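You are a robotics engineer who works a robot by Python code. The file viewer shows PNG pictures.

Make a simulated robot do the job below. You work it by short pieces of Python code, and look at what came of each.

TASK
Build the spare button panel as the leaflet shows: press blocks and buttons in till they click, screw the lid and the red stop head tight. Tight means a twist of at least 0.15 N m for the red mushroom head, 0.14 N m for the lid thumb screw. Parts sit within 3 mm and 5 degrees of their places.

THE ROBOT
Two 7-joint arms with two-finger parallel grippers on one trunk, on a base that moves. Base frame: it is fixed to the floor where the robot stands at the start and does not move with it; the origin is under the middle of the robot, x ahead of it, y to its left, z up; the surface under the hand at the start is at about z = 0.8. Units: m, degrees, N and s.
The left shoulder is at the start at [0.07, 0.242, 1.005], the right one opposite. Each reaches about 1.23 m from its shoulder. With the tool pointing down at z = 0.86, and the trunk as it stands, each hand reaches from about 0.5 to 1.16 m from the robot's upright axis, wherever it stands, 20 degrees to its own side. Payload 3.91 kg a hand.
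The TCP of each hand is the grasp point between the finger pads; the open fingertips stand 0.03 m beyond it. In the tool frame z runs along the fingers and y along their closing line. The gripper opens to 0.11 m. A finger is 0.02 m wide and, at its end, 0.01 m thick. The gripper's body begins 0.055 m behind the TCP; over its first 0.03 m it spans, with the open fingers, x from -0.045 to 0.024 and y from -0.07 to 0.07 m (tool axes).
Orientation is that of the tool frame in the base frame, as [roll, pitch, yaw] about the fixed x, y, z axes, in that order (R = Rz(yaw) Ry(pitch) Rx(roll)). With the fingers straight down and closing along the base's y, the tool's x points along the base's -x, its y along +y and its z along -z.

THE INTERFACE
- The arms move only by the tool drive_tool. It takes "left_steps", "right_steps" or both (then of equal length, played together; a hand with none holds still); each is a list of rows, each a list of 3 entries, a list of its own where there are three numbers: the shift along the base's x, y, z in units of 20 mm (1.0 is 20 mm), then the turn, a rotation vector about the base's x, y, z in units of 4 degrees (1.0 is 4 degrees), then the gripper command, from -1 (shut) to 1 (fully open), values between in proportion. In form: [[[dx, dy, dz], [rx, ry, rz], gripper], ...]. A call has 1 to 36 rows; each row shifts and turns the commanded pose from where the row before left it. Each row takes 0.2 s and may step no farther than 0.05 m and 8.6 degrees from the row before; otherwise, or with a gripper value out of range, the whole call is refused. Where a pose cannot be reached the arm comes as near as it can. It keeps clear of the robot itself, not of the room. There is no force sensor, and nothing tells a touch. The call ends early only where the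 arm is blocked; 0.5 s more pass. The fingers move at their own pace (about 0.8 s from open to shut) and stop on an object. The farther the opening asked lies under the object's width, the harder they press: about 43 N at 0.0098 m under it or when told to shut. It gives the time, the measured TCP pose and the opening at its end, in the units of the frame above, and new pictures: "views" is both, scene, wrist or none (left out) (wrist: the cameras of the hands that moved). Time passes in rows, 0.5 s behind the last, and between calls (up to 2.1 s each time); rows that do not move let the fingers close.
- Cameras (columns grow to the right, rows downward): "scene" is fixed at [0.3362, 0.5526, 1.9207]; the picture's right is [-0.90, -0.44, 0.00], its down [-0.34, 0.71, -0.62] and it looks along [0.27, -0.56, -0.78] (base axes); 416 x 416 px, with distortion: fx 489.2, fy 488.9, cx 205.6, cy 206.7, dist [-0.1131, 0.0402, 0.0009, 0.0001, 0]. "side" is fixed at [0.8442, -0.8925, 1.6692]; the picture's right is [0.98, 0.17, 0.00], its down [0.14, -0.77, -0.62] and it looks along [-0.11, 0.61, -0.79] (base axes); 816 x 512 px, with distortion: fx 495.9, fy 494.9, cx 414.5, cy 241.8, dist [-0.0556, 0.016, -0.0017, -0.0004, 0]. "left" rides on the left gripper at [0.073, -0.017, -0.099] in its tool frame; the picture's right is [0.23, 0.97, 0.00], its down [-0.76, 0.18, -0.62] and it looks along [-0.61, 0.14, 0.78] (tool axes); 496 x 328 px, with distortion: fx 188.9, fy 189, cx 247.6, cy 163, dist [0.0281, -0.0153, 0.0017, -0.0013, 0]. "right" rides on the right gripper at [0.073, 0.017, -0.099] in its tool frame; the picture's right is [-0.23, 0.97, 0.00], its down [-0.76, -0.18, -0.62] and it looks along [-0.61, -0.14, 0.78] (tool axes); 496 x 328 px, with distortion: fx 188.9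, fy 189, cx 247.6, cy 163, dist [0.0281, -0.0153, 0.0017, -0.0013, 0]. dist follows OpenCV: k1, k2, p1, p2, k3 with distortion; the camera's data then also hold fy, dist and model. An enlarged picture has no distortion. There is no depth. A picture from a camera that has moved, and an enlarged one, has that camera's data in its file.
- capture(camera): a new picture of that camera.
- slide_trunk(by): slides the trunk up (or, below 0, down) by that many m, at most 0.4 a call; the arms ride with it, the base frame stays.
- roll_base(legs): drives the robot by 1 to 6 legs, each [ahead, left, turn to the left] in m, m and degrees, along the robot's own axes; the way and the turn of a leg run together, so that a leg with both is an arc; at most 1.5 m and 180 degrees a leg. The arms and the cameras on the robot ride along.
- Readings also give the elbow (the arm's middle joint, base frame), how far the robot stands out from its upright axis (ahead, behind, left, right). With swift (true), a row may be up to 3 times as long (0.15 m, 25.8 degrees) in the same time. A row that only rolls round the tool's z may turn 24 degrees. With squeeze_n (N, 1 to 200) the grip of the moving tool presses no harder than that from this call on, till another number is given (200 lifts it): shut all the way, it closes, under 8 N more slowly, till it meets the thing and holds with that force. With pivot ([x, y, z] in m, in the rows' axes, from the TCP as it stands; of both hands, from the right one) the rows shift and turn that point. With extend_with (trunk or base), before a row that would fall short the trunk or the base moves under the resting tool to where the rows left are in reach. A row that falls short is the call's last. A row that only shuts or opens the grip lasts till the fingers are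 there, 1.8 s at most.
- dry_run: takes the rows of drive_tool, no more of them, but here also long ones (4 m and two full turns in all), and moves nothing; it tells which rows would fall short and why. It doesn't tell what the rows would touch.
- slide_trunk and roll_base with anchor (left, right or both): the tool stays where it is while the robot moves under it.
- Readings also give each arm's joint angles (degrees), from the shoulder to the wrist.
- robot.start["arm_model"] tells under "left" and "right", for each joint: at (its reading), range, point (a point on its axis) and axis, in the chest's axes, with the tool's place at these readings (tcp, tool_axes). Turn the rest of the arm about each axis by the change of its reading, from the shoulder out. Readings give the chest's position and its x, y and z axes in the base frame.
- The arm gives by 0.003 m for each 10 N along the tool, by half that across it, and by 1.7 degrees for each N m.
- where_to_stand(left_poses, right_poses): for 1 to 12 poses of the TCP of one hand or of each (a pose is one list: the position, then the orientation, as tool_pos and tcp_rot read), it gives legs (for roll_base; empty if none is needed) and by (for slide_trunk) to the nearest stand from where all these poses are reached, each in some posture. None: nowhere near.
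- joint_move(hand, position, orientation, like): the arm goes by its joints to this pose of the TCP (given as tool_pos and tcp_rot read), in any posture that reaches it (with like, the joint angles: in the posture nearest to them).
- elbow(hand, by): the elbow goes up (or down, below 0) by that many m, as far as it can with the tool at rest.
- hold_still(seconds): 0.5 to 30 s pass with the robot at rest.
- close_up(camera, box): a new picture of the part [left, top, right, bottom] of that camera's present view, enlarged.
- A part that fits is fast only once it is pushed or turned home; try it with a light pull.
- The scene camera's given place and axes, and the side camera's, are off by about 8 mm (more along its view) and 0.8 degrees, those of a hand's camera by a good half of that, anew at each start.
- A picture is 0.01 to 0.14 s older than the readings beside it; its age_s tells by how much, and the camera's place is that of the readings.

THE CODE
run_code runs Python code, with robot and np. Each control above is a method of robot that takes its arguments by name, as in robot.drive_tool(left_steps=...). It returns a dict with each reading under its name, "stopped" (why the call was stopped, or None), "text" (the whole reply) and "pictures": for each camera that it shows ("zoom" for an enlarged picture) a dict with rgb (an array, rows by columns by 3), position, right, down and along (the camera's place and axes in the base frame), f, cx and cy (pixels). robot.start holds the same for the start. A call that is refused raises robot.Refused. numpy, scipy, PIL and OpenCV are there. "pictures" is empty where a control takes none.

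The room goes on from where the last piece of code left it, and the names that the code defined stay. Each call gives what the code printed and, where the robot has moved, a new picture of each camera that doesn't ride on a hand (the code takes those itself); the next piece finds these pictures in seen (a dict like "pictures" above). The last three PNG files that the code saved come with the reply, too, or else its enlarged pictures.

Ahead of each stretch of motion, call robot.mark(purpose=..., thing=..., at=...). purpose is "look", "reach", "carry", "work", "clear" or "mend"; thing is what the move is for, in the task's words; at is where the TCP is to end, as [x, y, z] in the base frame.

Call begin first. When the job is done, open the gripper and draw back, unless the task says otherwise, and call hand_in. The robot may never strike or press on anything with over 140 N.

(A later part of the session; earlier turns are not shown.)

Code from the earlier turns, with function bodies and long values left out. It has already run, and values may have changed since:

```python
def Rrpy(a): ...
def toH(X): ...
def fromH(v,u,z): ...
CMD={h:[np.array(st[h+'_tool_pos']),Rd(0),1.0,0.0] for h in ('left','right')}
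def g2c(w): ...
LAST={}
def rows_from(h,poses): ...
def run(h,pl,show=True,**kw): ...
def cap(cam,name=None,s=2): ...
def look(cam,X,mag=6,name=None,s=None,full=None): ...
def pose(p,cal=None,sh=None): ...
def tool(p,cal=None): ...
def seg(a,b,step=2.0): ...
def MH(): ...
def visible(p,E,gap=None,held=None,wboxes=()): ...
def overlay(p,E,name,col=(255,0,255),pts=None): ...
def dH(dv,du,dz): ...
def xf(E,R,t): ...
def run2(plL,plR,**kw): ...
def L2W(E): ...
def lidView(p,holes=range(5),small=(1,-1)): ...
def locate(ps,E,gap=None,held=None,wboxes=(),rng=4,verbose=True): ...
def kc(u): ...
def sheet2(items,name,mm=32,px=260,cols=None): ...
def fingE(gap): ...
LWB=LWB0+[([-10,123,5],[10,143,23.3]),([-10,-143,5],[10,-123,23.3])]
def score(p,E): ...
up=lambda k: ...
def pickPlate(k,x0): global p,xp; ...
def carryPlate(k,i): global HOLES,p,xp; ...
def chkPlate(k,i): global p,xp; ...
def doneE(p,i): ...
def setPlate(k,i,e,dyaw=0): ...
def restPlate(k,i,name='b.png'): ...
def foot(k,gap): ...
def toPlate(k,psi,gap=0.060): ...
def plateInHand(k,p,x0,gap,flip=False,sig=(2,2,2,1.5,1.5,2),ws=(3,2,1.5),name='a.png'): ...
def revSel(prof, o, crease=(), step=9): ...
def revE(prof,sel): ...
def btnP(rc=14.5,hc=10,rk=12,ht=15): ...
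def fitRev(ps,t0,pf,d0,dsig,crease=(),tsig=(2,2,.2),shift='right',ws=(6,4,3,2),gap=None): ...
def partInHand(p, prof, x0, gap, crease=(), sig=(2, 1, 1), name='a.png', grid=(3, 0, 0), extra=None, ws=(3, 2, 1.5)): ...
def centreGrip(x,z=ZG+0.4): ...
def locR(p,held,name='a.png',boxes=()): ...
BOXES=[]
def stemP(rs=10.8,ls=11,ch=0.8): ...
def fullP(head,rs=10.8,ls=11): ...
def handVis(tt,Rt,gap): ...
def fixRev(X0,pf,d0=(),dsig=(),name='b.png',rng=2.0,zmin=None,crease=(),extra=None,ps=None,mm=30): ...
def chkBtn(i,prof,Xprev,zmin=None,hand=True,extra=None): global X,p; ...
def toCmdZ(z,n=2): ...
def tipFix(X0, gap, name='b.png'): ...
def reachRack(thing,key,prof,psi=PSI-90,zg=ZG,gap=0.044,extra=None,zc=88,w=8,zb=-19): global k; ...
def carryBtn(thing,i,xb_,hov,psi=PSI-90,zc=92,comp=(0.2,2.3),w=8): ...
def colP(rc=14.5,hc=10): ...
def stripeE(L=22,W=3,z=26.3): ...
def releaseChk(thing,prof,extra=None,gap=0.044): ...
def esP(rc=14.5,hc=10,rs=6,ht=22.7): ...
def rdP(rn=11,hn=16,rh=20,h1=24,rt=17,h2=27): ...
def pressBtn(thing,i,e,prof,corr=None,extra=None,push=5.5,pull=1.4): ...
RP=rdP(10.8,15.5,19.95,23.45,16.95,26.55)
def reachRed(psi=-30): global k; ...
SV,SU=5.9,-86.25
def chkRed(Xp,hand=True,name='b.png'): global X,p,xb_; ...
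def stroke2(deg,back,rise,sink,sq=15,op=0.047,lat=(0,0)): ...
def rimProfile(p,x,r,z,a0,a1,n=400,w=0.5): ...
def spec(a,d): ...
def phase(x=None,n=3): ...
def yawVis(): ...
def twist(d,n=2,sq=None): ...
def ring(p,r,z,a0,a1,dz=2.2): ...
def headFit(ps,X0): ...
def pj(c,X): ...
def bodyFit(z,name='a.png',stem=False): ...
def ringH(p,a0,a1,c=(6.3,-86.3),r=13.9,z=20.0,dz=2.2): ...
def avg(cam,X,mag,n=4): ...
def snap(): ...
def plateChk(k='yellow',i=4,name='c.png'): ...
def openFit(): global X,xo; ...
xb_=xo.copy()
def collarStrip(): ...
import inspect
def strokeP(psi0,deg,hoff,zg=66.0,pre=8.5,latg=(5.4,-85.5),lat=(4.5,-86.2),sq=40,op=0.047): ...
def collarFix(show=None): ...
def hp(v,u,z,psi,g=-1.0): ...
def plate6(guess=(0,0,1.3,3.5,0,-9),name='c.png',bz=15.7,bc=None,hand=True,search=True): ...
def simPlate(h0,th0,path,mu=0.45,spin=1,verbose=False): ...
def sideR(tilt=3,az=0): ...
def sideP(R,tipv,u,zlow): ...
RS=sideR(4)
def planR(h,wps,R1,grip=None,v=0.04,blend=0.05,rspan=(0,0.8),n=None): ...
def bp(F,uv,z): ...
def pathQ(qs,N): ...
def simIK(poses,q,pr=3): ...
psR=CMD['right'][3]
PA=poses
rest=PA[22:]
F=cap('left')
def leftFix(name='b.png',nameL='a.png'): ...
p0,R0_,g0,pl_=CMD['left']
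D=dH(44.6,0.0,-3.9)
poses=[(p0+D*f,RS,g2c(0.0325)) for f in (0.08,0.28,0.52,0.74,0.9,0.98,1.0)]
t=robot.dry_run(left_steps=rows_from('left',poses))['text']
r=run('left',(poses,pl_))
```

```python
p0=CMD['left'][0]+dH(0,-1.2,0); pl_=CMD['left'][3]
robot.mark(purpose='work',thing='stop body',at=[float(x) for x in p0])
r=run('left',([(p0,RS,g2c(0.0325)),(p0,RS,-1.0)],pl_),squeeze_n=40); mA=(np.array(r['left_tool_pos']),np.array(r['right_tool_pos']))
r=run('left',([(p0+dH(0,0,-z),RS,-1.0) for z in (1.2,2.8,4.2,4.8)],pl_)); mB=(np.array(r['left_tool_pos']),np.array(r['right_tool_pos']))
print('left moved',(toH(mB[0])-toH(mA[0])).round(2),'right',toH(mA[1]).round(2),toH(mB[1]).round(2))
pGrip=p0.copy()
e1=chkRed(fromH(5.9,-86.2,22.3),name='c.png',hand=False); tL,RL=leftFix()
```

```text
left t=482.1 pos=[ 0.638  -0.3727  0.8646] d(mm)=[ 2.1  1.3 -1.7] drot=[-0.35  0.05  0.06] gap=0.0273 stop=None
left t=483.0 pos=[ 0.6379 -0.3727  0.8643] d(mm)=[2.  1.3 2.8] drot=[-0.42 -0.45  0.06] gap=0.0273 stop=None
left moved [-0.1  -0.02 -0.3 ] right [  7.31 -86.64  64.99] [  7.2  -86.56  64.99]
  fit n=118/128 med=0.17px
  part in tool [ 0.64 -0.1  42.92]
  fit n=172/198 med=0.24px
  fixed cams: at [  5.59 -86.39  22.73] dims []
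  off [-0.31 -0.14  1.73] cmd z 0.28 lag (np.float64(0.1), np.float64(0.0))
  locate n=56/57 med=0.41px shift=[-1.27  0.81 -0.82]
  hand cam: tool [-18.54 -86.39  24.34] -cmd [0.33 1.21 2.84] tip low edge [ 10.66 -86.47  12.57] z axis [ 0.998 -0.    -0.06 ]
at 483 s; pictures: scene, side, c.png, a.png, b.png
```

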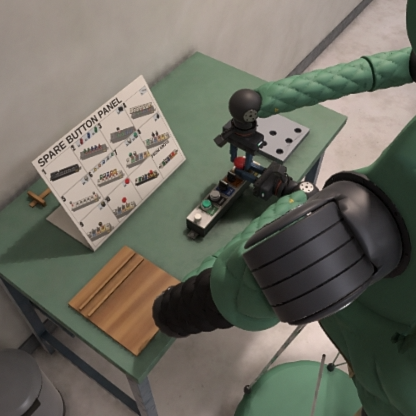

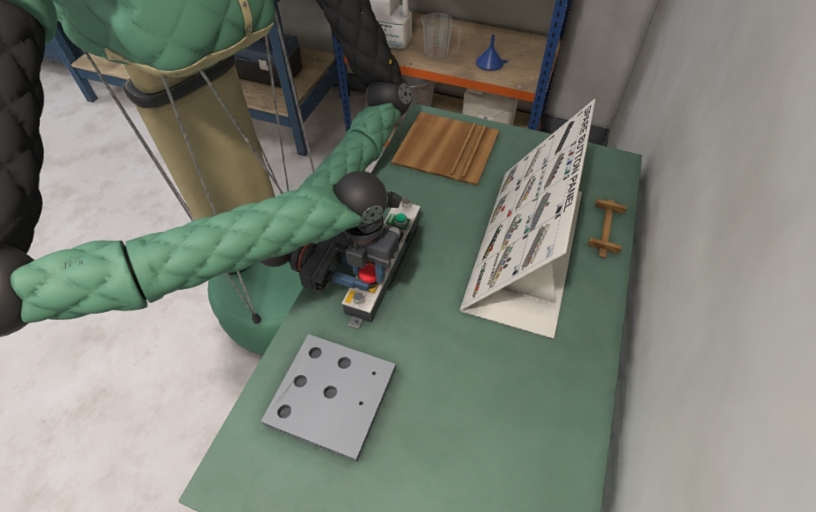

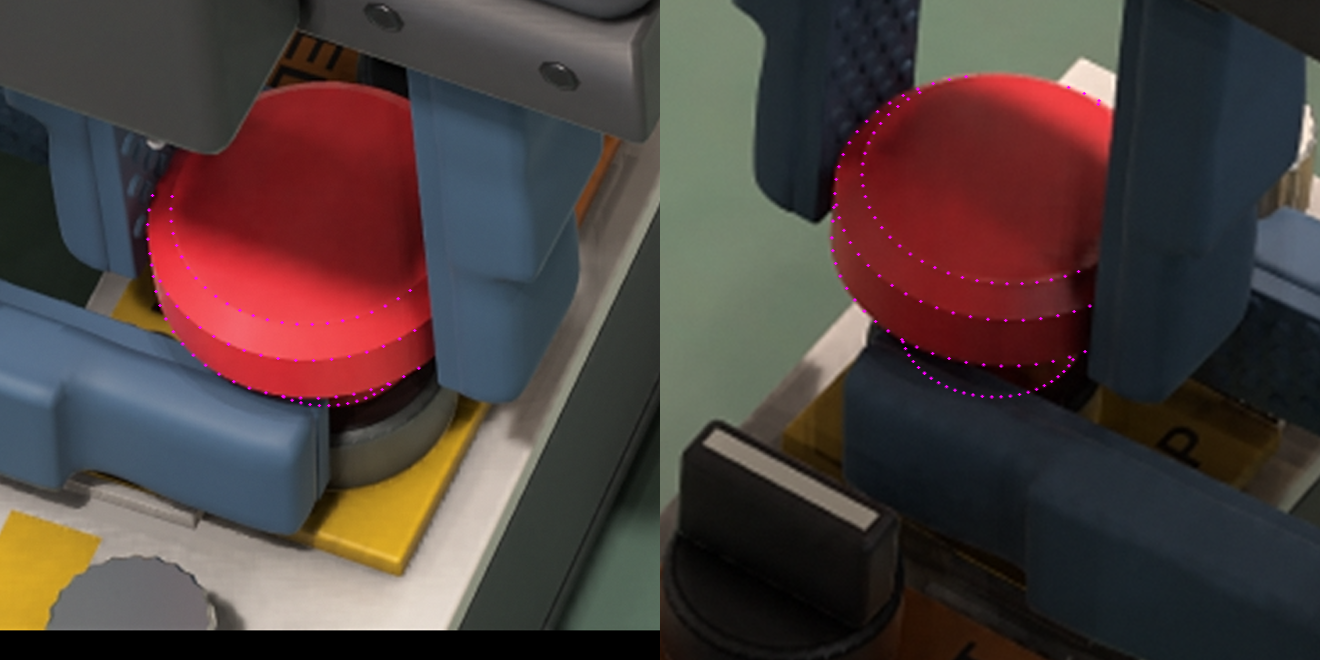

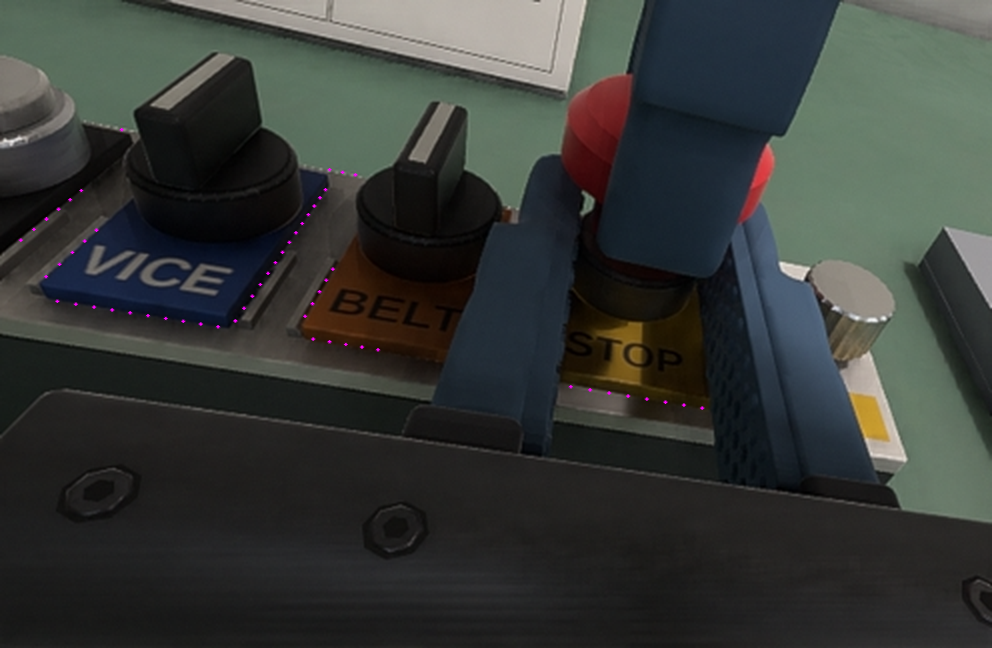

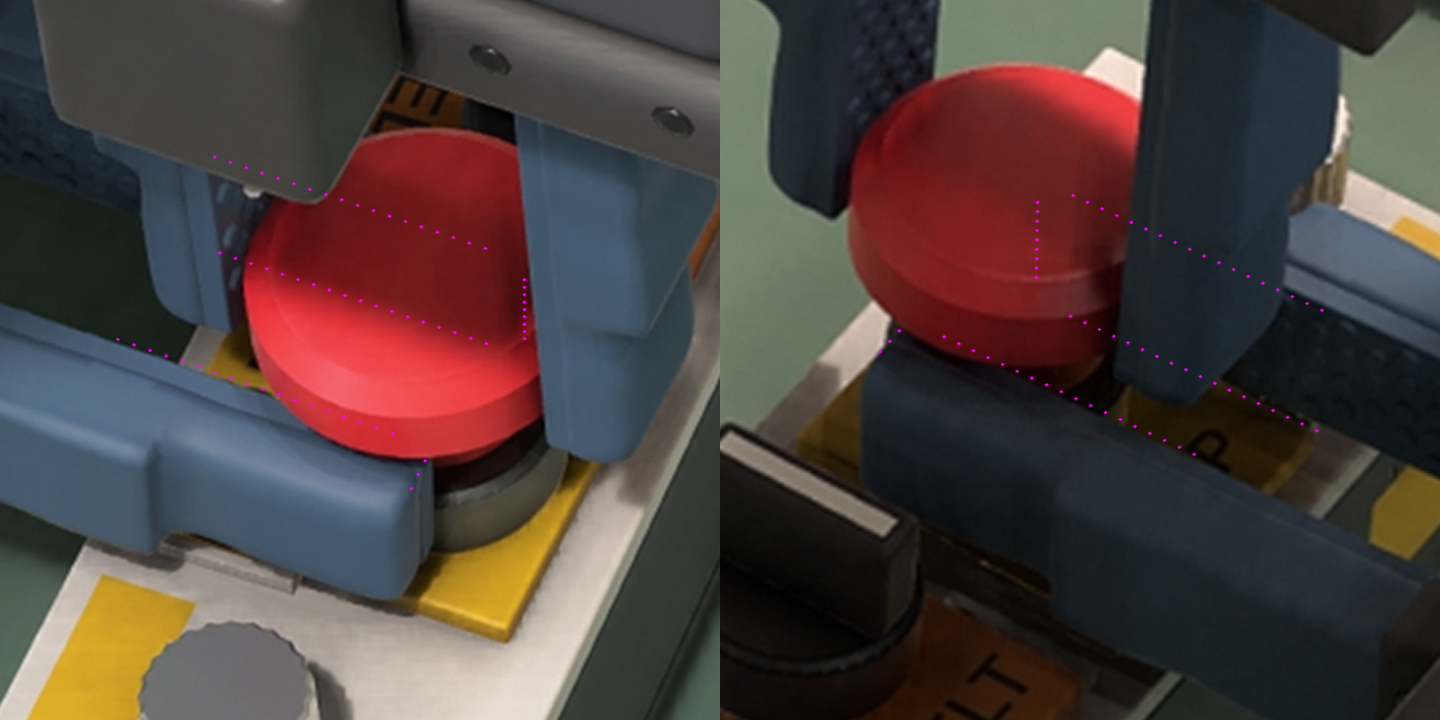

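```python
r=run('left',([(pGrip+dH(0,0,-2.5),RS,-1.0),(pGrip+dH(0,0,-0.8),RS,-1.0),(pGrip+dH(0,0,-0.8),RS,g2c(0.0325))],pl_)); m0=np.array(r['right_tool_pos'])
e1=chkRed(fromH(5.7,-86.4,22.7),name=None,hand=False)
r=run('right',([hp(5.8,-84.6,z,psR) for z in (65.6,66.7)],psR))
e2=chkRed(fromH(5.7,-86.4,23.2),name='b.png',hand=False); print('moved',(toH(np.array(r['right_tool_pos']))-toH(m0)).round(2),(e2-e1).round(2))
```

```text
left t=484.1 pos=[ 0.6386 -0.3742  0.8642] d(mm)=[ 2.7 -0.2 -1.3] drot=[-0.15 -0.18 -0.15] gap=0.0322 stop=None
  fit n=118/128 med=0.15px
  part in tool [ 0.65 -0.11 42.92]
  fit n=167/198 med=0.31px
  fixed cams: at [  5.51 -87.24  22.58] dims []
  off [-0.39 -0.99  1.58] cmd z 0.28 lag (np.float64(0.05), np.float64(0.0))
right t=484.6 pos=[ 0.6614 -0.3786  0.9058] d(mm)=[ 0.7 -2.7 -0.9] drot=[ 0.49 -0.1   0.1 ] gap=0.0379 stop=None
  fit n=116/128 med=0.15px
  part in tool [ 0.64 -0.09 42.91]
  fit n=167/198 med=0.36px
  fixed cams: at [  5.52 -87.38  22.78] dims []
  off [-0.38 -1.13  1.78] cmd z 2.79 lag (np.float64(0.07), np.float64(0.1))
moved [-0.08 -0.12  0.1 ] [ 0.01 -0.14  0.2 ]
at 485 s; pictures: scene, side, b.png
```

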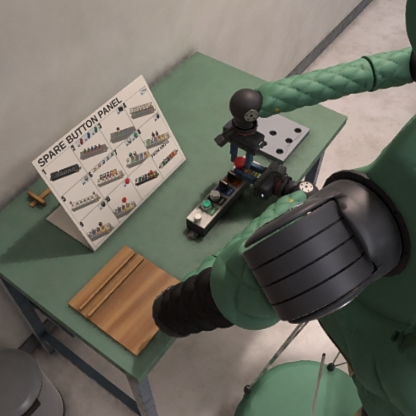

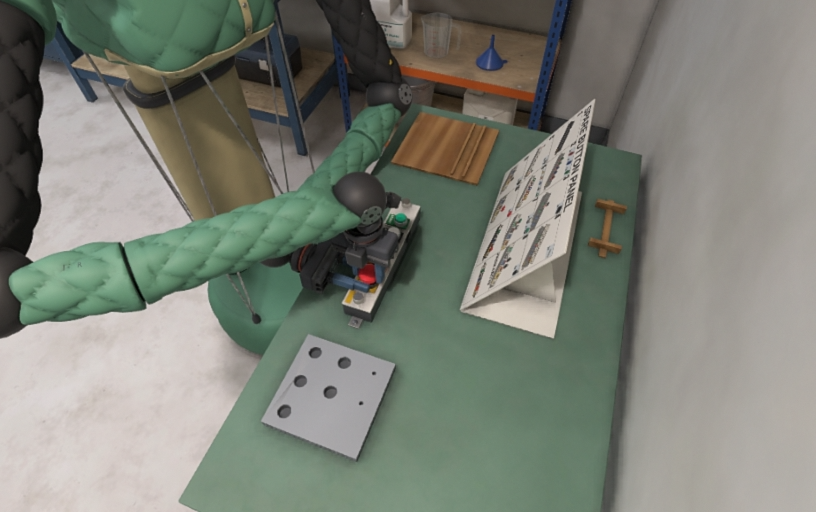

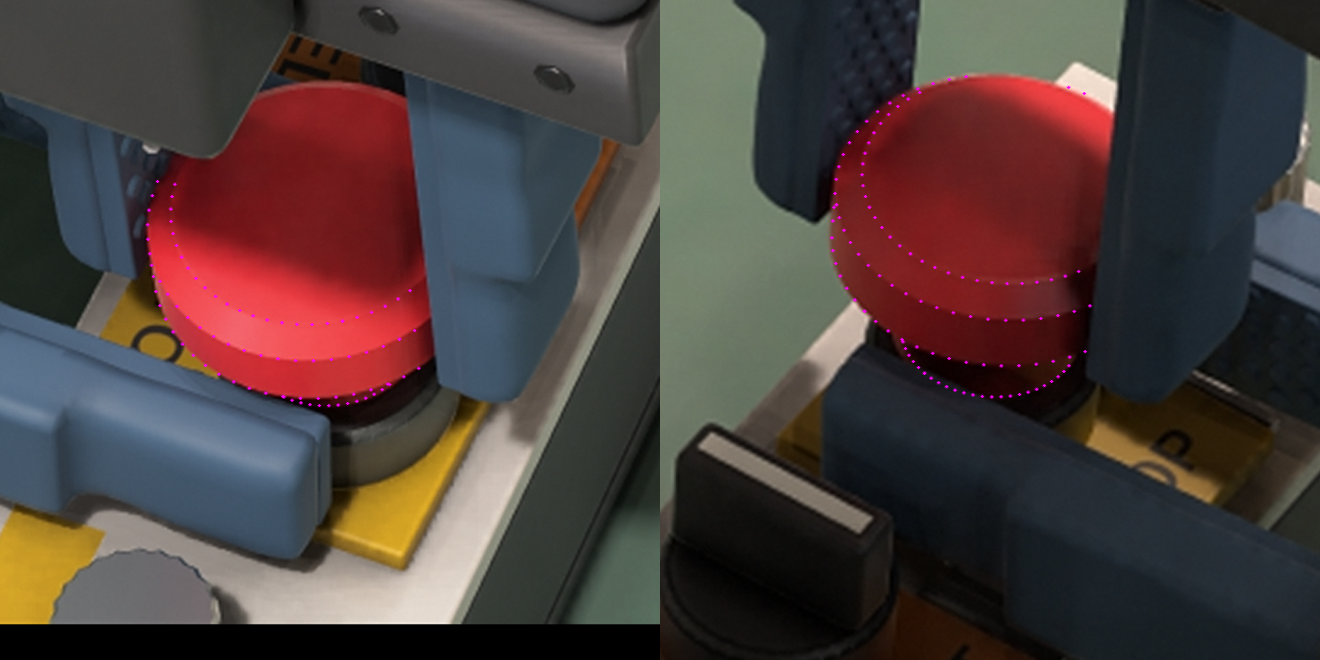

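```python
r=run('right',([hp(5.8,-84.5,z,psR) for z in (67.5,)],psR))
e3=chkRed(fromH(5.7,-86.9,23.2),name='b.png',hand=False); print('moved',(toH(np.array(r['right_tool_pos']))-toH(m0)).round(2),(e3-e1).round(2))
qL=look('left',fromH(0,-86,15),5,name='a.png',full=cap('left'))
```

```text
right t=485.1 pos=[ 0.6618 -0.3794  0.9069] d(mm)=[ 1.1 -3.6 -0.6] drot=[0.31 0.04 0.  ] gap=0.0379 stop=None
  fit n=117/128 med=0.16px
  part in tool [ 0.59 -0.1  43.  ]
  fit n=175/198 med=0.32px
  fixed cams: at [  5.6  -87.31  24.26] dims []
  off [-0.3  -1.06  3.26] cmd z 3.5 lag (np.float64(0.02), np.float64(0.0))
moved [ 0.45 -0.84  1.2 ] [ 0.09 -0.07  1.68]
at 485 s; pictures: scene, side, b.png, a.png
```

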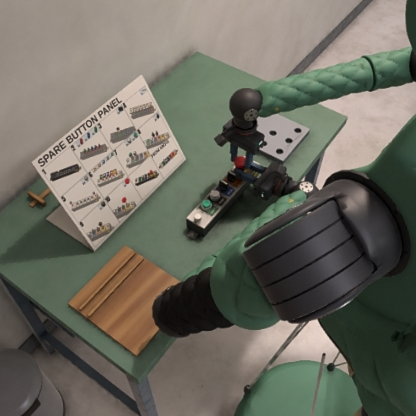

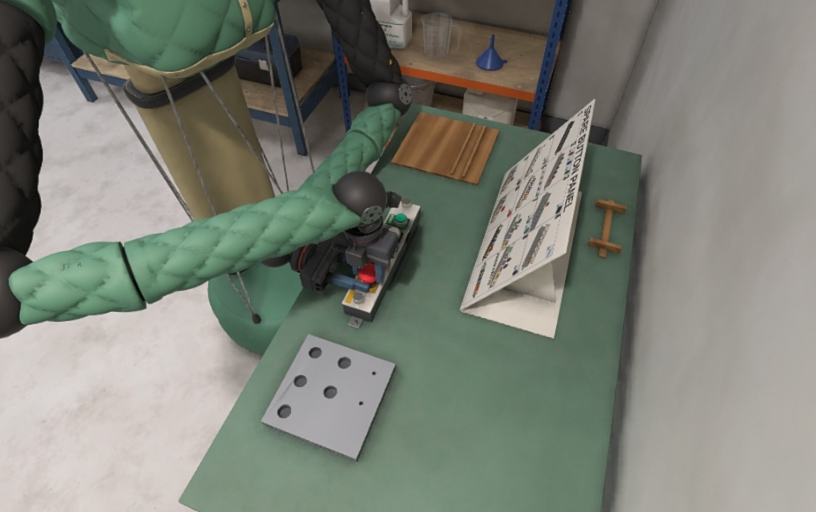

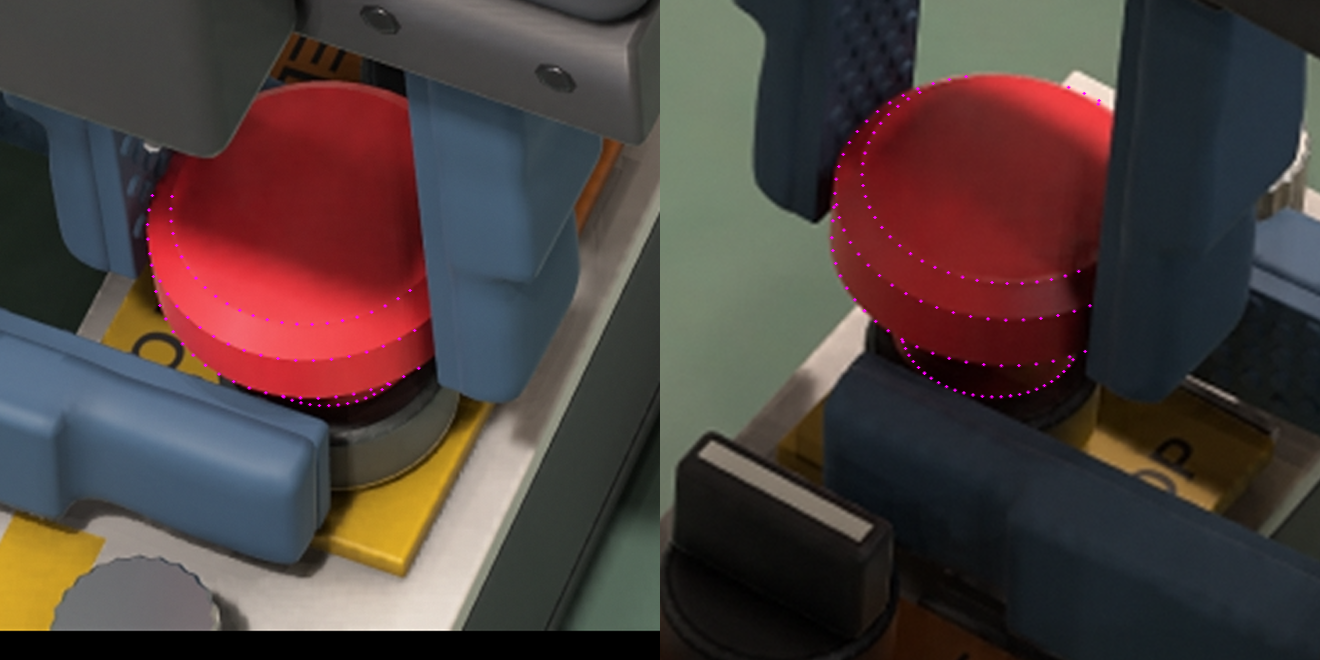

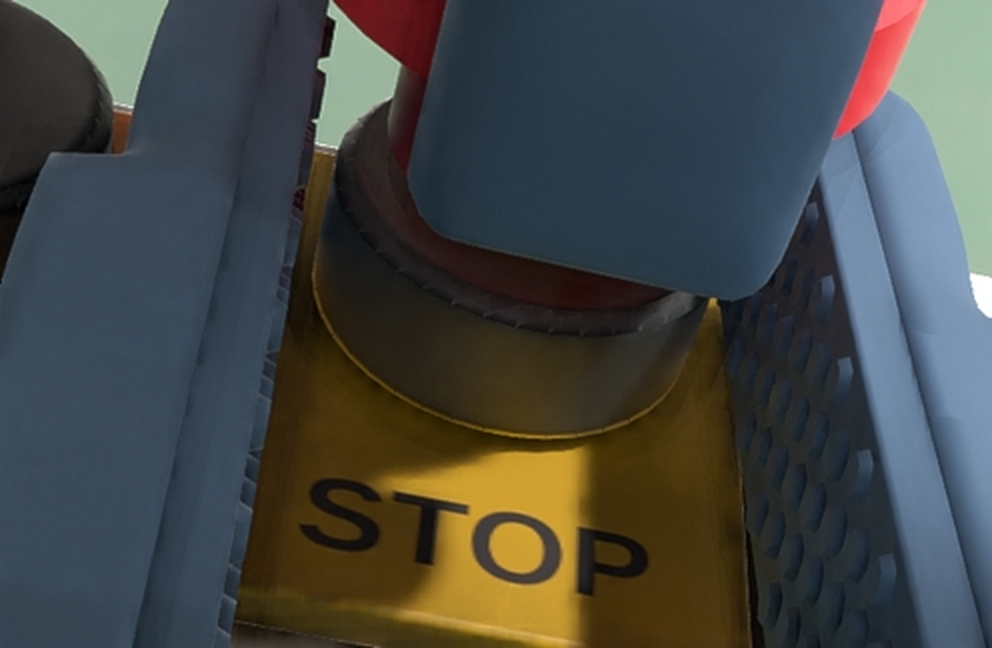

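```python
robot.mark(purpose='mend',thing='stop body',at=[float(x) for x in pGrip])
pL=pGrip+dH(0,0.9,-0.5); G5=g2c(0.05)
r=run2(([(pL,RS,g2c(0.0325))]*2,pl_),([hp(5.8,-84.3,z,psR) for z in (65.8,65.0)],psR))
r=run('left',([(pL,RS,-1.0)],pl_),squeeze_n=28)
r=run('right',([hp(5.8,-84.3,65.0,psR,G5)],psR))
up=[hp(5.8,-84.6,z,psR,G5) for z in (69,79,92,104,112,115)]
lf=[(pL+dH(0,0,z),RS,-1.0) for z in (0,0,1.5,5,10,16,23,29,32,30,24,19,17)]
print(robot.dry_run(left_steps=rows_from('left',lf),right_steps=rows_from('right',up+[up[-1]]*(len(lf)-len(up))))['text'])
r=run2((lf,pl_),(up,psR))
X,_=fixRev(fromH(SV,SU,39.5),lambda:RP,crease=(4,5),name='b.png',mm=45,ps=[look('side',fromH(SV,SU,35),10),look('scene',fromH(SV,SU,35),10)]); print((toH(X)-[SV,SU,22.5]).round(2))
qL=look('left',fromH(0,-86,25),3.5,name='a.png',full=cap('left'))
```

```text
left t=485.5 pos=[ 0.6373 -0.372   0.8645] d(mm)=[ 1.2  1.1 -1.3] drot=[-0.13 -0.18  0.05] gap=0.0322 stop=None
right t=485.5 pos=[ 0.6608 -0.3788  0.9055] d(mm)=[ 0.  -3.3  0.5] drot=[ 0.27 -0.16 -0.1 ] gap=0.0379 stop=None
left t=486.3 pos=[ 0.6378 -0.3735  0.8637] d(mm)=[ 1.7 -0.4 -2.1] drot=[-0.08 -0.29 -0.15] gap=0.0275 stop=None
right t=487.6 pos=[ 0.6625 -0.3763  0.9045] d(mm)=[ 1.7 -0.8 -0.5] drot=[ 0.22  0.06 -0.1 ] gap=0.0502 stop=None
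every row is in reach
left t=490.7 pos=[ 0.638  -0.3732  0.8805] d(mm)=[ 1.9 -0.1 -2.3] drot=[-0.01 -0.2  -0.05] gap=0.0275 stop=None
right t=490.7 pos=[ 0.6617 -0.378   0.9551] d(mm)=[ 1.  -2.2  0.1] drot=[ 0.22  0.06 -0.1 ] gap=0.0502 stop=None
  fit n=206/232 med=0.21px
  fixed cams: at [  6.16 -86.72  40.17] dims []
[ 0.26 -0.47 17.67]
at 491 s; pictures: scene, side, b.png, a.png
```

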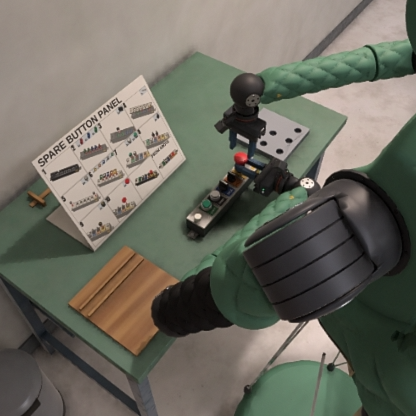

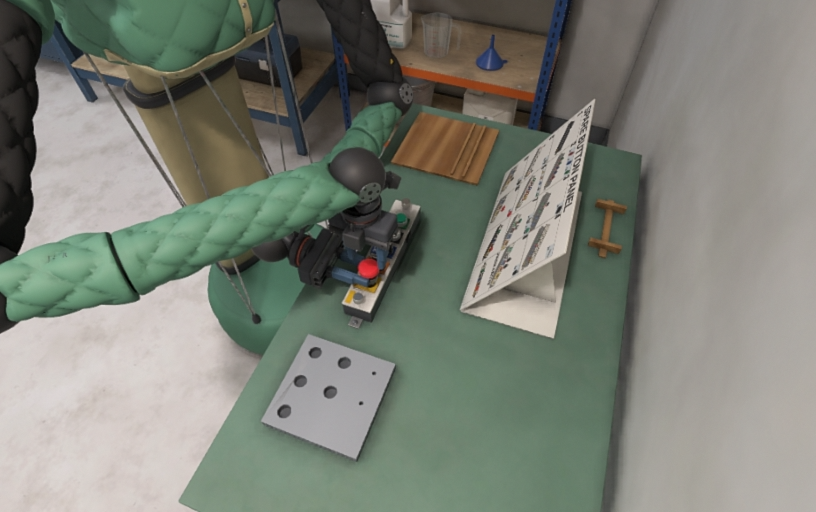

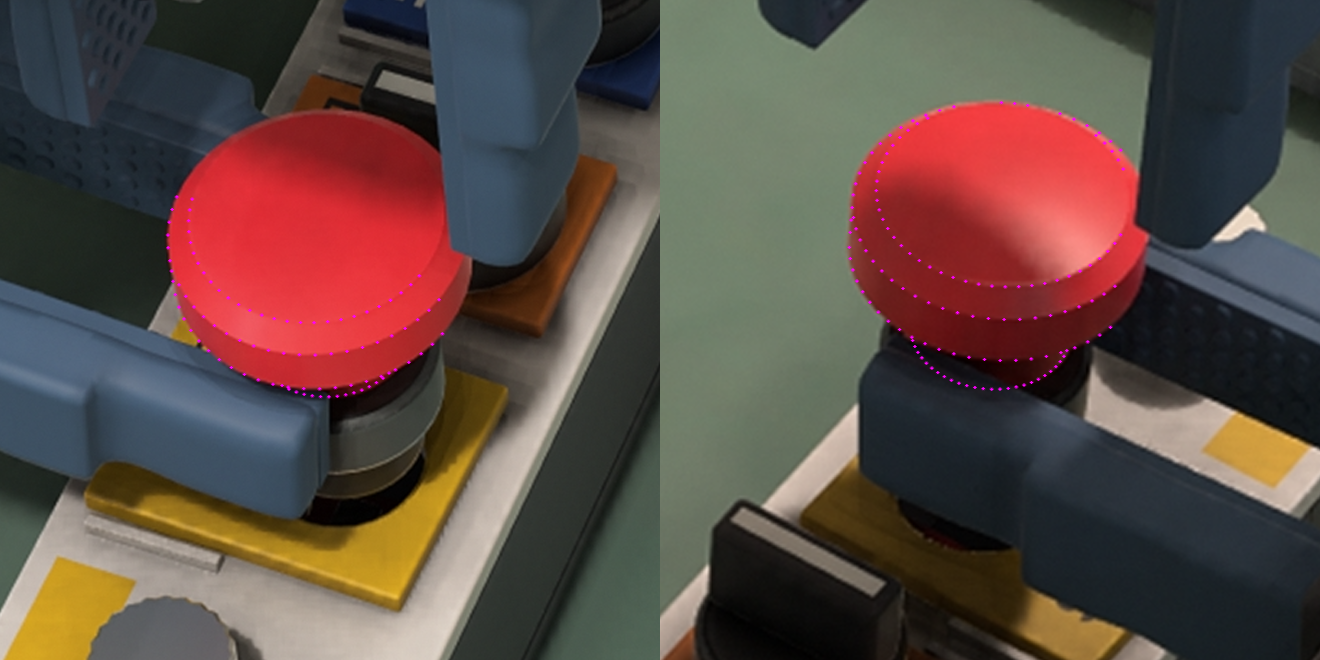

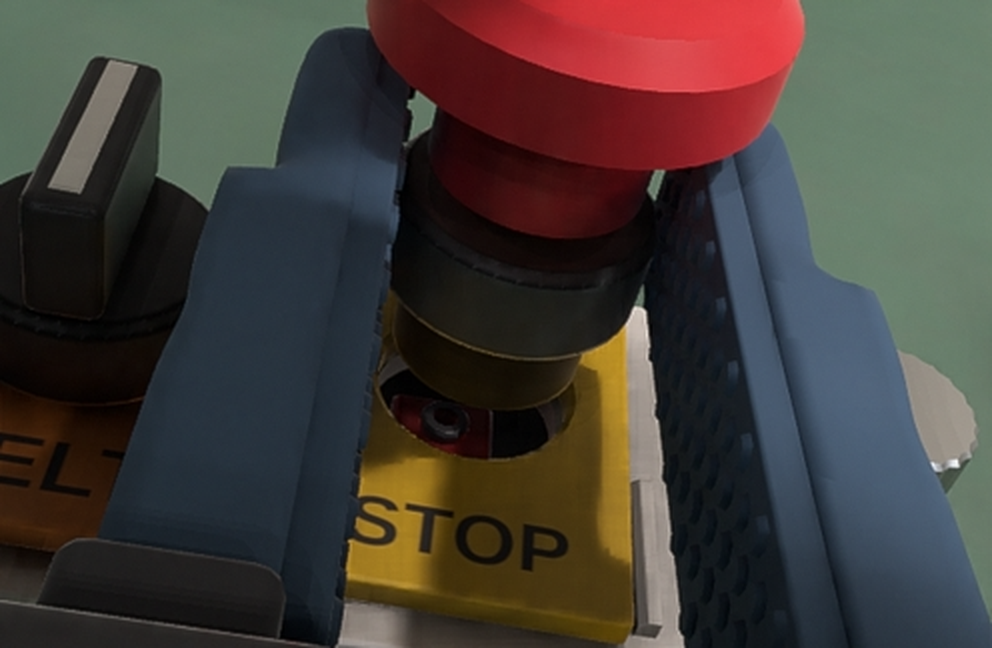

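```python
def headPos(z,name='b.png'):
    global X
    X,_=fixRev(fromH(SV,SU-0.3,22.5+z),lambda:RP,crease=(4,5),name=name,mm=40,ps=[look('side',fromH(SV,SU,34),12),look('scene',fromH(SV,SU,34),12)]); return toH(X)
robot.mark(purpose='work',thing='stop body',at=[float(x) for x in pL])
r=run('left',([(pL+dH(-0.1,0.2,z),RS,-1.0) for z in (15.5,12.5,9,5.5,2.5,0,-2,-4,-5.2)],pl_)); mP=np.array(r['left_tool_pos'])
hP=headPos(0); qP_=look('left',fromH(0,-86,20),4,name='a.png',full=cap('left'))
```

```text
left t=492.5 pos=[ 0.6378 -0.3728  0.8629] d(mm)=[1.8 0.1 2.3] drot=[-0.25 -0.57 -0.35] gap=0.0275 stop=None
  fit n=197/225 med=0.21px
  fixed cams: at [  5.74 -86.21  22.75] dims []
at 493 s; pictures: scene, side, b.png, a.png
```

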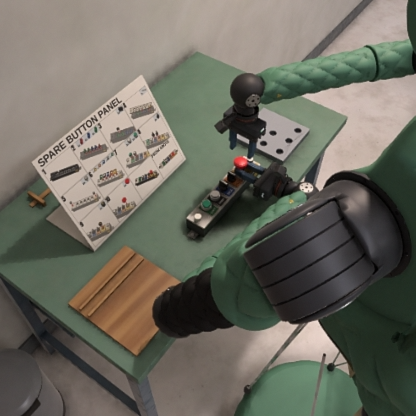

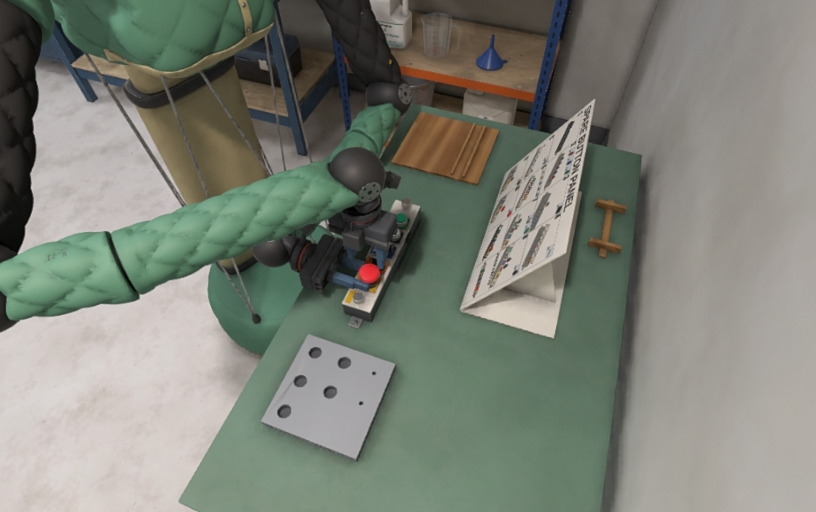

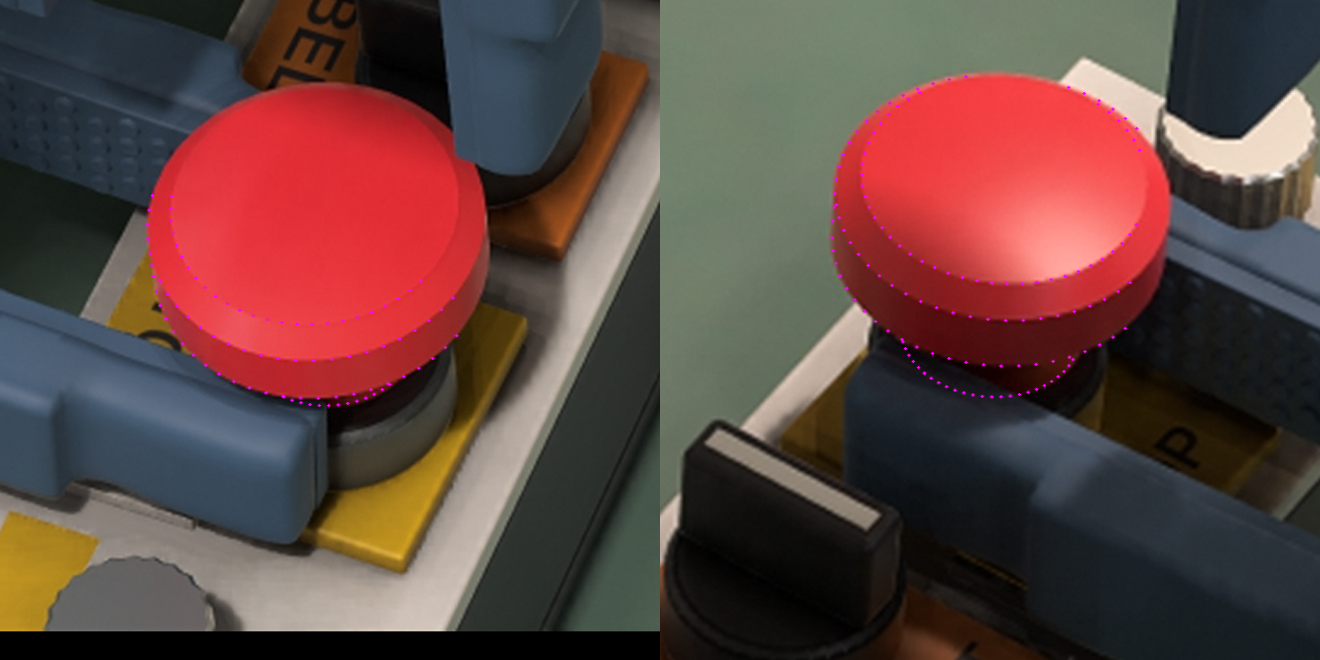

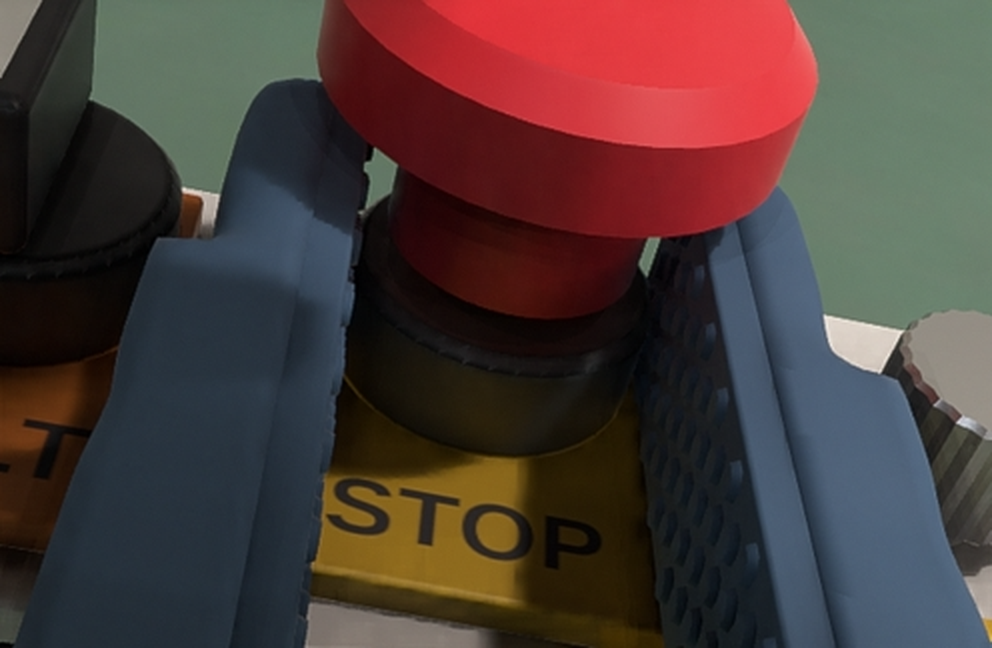

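```python
def Lz(zs,sq=None,g=-1.0): return run('left',([(pL+dH(-0.1,0.2,z),RS,g) for z in zs],pl_),**({'squeeze_n':sq} if sq else {}))
Lz((-4,-2.8)); Lz((-1.2,),10); h0=headPos(0.2,None); m0=np.array(LAST['left_tool_pos'])
r=Lz((0.3,1.6),3)
h1=headPos(0.4); print('left',(toH(np.array(r['left_tool_pos']))-toH(m0)).round(2),'head',(h0-hP).round(2),(h1-hP).round(2)); q1_=look('left',fromH(0,-86,20),4,name='a.png',full=cap('left'))
```

```text
left t=493.1 pos=[ 0.6378 -0.3728  0.8628] d(mm)=[ 1.8  0.1 -0.2] drot=[-0.19 -0.58 -0.15] gap=0.0275 stop=None
left t=493.8 pos=[ 0.6379 -0.3727  0.8629] d(mm)=[ 1.9  0.2 -1.7] drot=[-0.32 -0.46 -0.34] gap=0.0278 stop=None
  fit n=198/226 med=0.20px
  fixed cams: at [  5.81 -86.2   22.77] dims []
left t=494.3 pos=[ 0.6379 -0.3727  0.8629] d(mm)=[ 1.9  0.2 -4.5] drot=[-0.23 -0.37 -0.15] gap=0.028 stop=None
  fit n=197/226 med=0.22px
  fixed cams: at [  5.79 -86.24  22.77] dims []
left [0. 0. 0.] head [0.07 0.01 0.01] [ 0.06 -0.02  0.01]
at 494 s; pictures: scene, side, b.png, a.png
```

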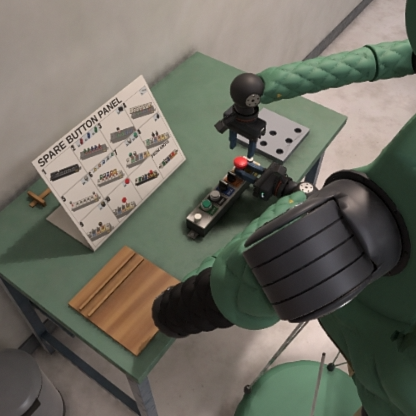

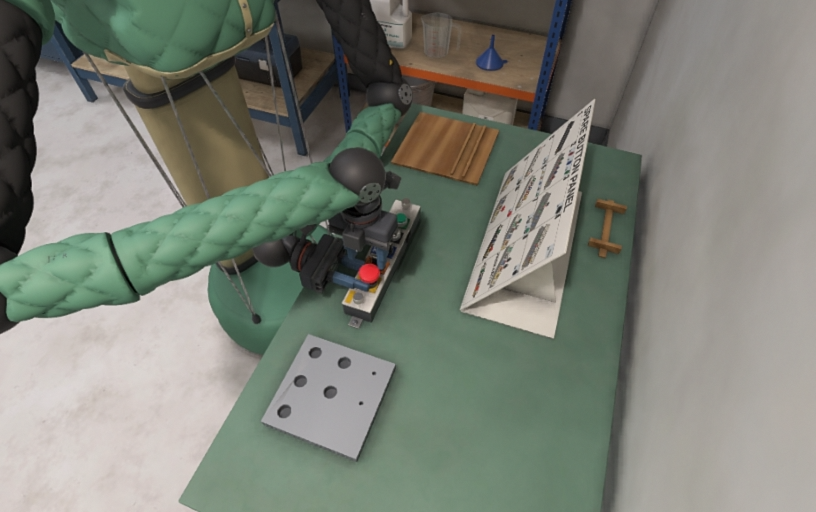

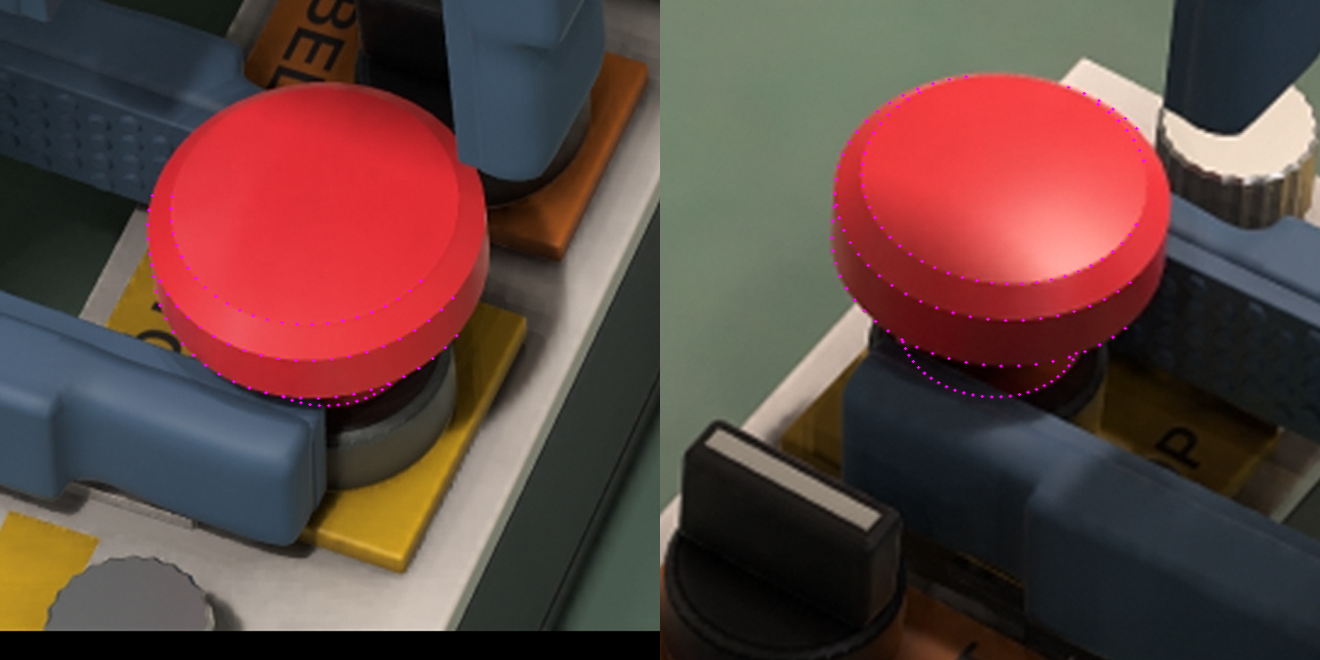

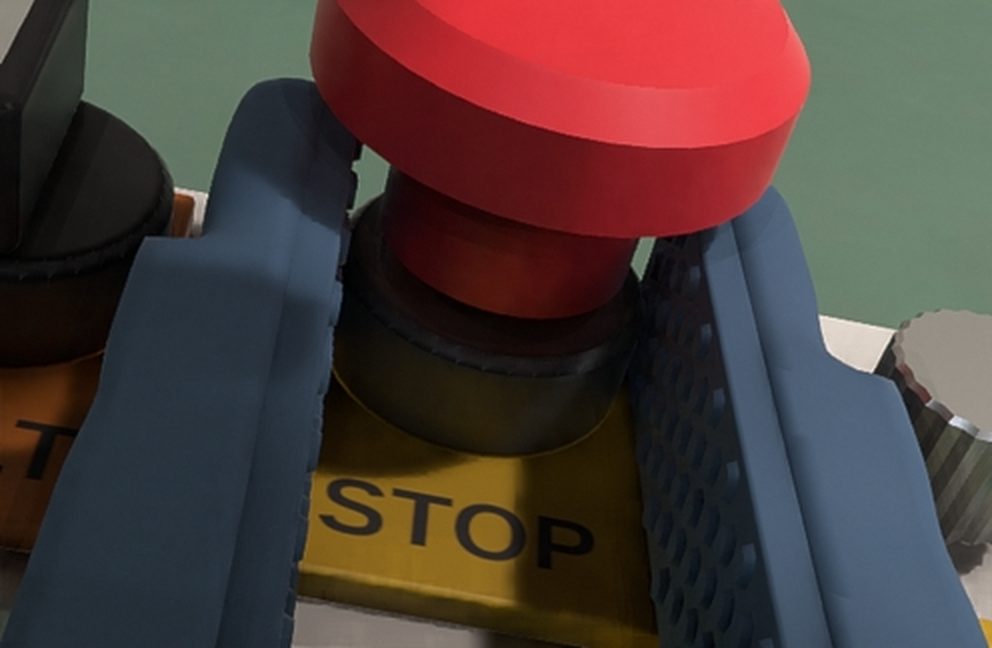

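```python
robot.mark(purpose='reach',thing='red mushroom head',at=[float(x) for x in fromH(SV,SU,67.4)])
r=Lz((-1.0,-3.2,-5.2),28)
xb_[:]=[0,0,44.6]; ps=CMD['right'][3]; ps1=-62.0
poses=[hp(5.4,-84.4,z,ps+(ps1-ps)*f,G5) for z,f in ((112,0.08),(105,0.26),(96,0.44),(87,0.62),(79,0.8),(73,0.95),(69,1),(67.5,1))]
t=robot.dry_run(right_steps=rows_from('right',poses))['text']; print(t); assert 'every row' in t
r=run('right',(poses,ps1))
def openFit2():
    k=look('right',CMD['right'][0]+[0,0,-0.022],3.2,full=cap('right'))
    xo=partInHand(k,RP,[0,0,44.6],LAST['right_finger_gap'],grid=(2.4,2,2),sig=(2,2,2),name='c.png',crease=(4,5)); print('head-tool (H)',((CMD['right'][1]@xo)@MH()).round(2)); return xo
xo=openFit2(); h2=headPos(0.25); print(h2-hP)
qq=look('left',fromH(0,-86,30),3,name='a.png',full=cap('left'))
```

```text
left t=495.1 pos=[ 0.6378 -0.3727  0.8628] d(mm)=[1.8 0.2 2.2] drot=[-0.28 -0.67 -0.15] gap=0.0274 stop=None
every row is in reach
right t=497.2 pos=[ 0.661  -0.3772  0.9085] d(mm)=[ 0.6 -2.2  1. ] drot=[ 0.18 -0.13  0.2 ] gap=0.0502 stop=None
  fit n=140/145 med=0.12px
  part in tool [-0.98 -0.45 45.35]
head-tool (H) [  0.25  -1.05 -45.35]
  fit n=248/276 med=0.24px
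  fixed cams: at [  5.75 -86.23  22.75] dims []
[ 0.0136 -0.0191 -0.0041]
at 497 s; pictures: scene, side, c.png, b.png, a.png
```

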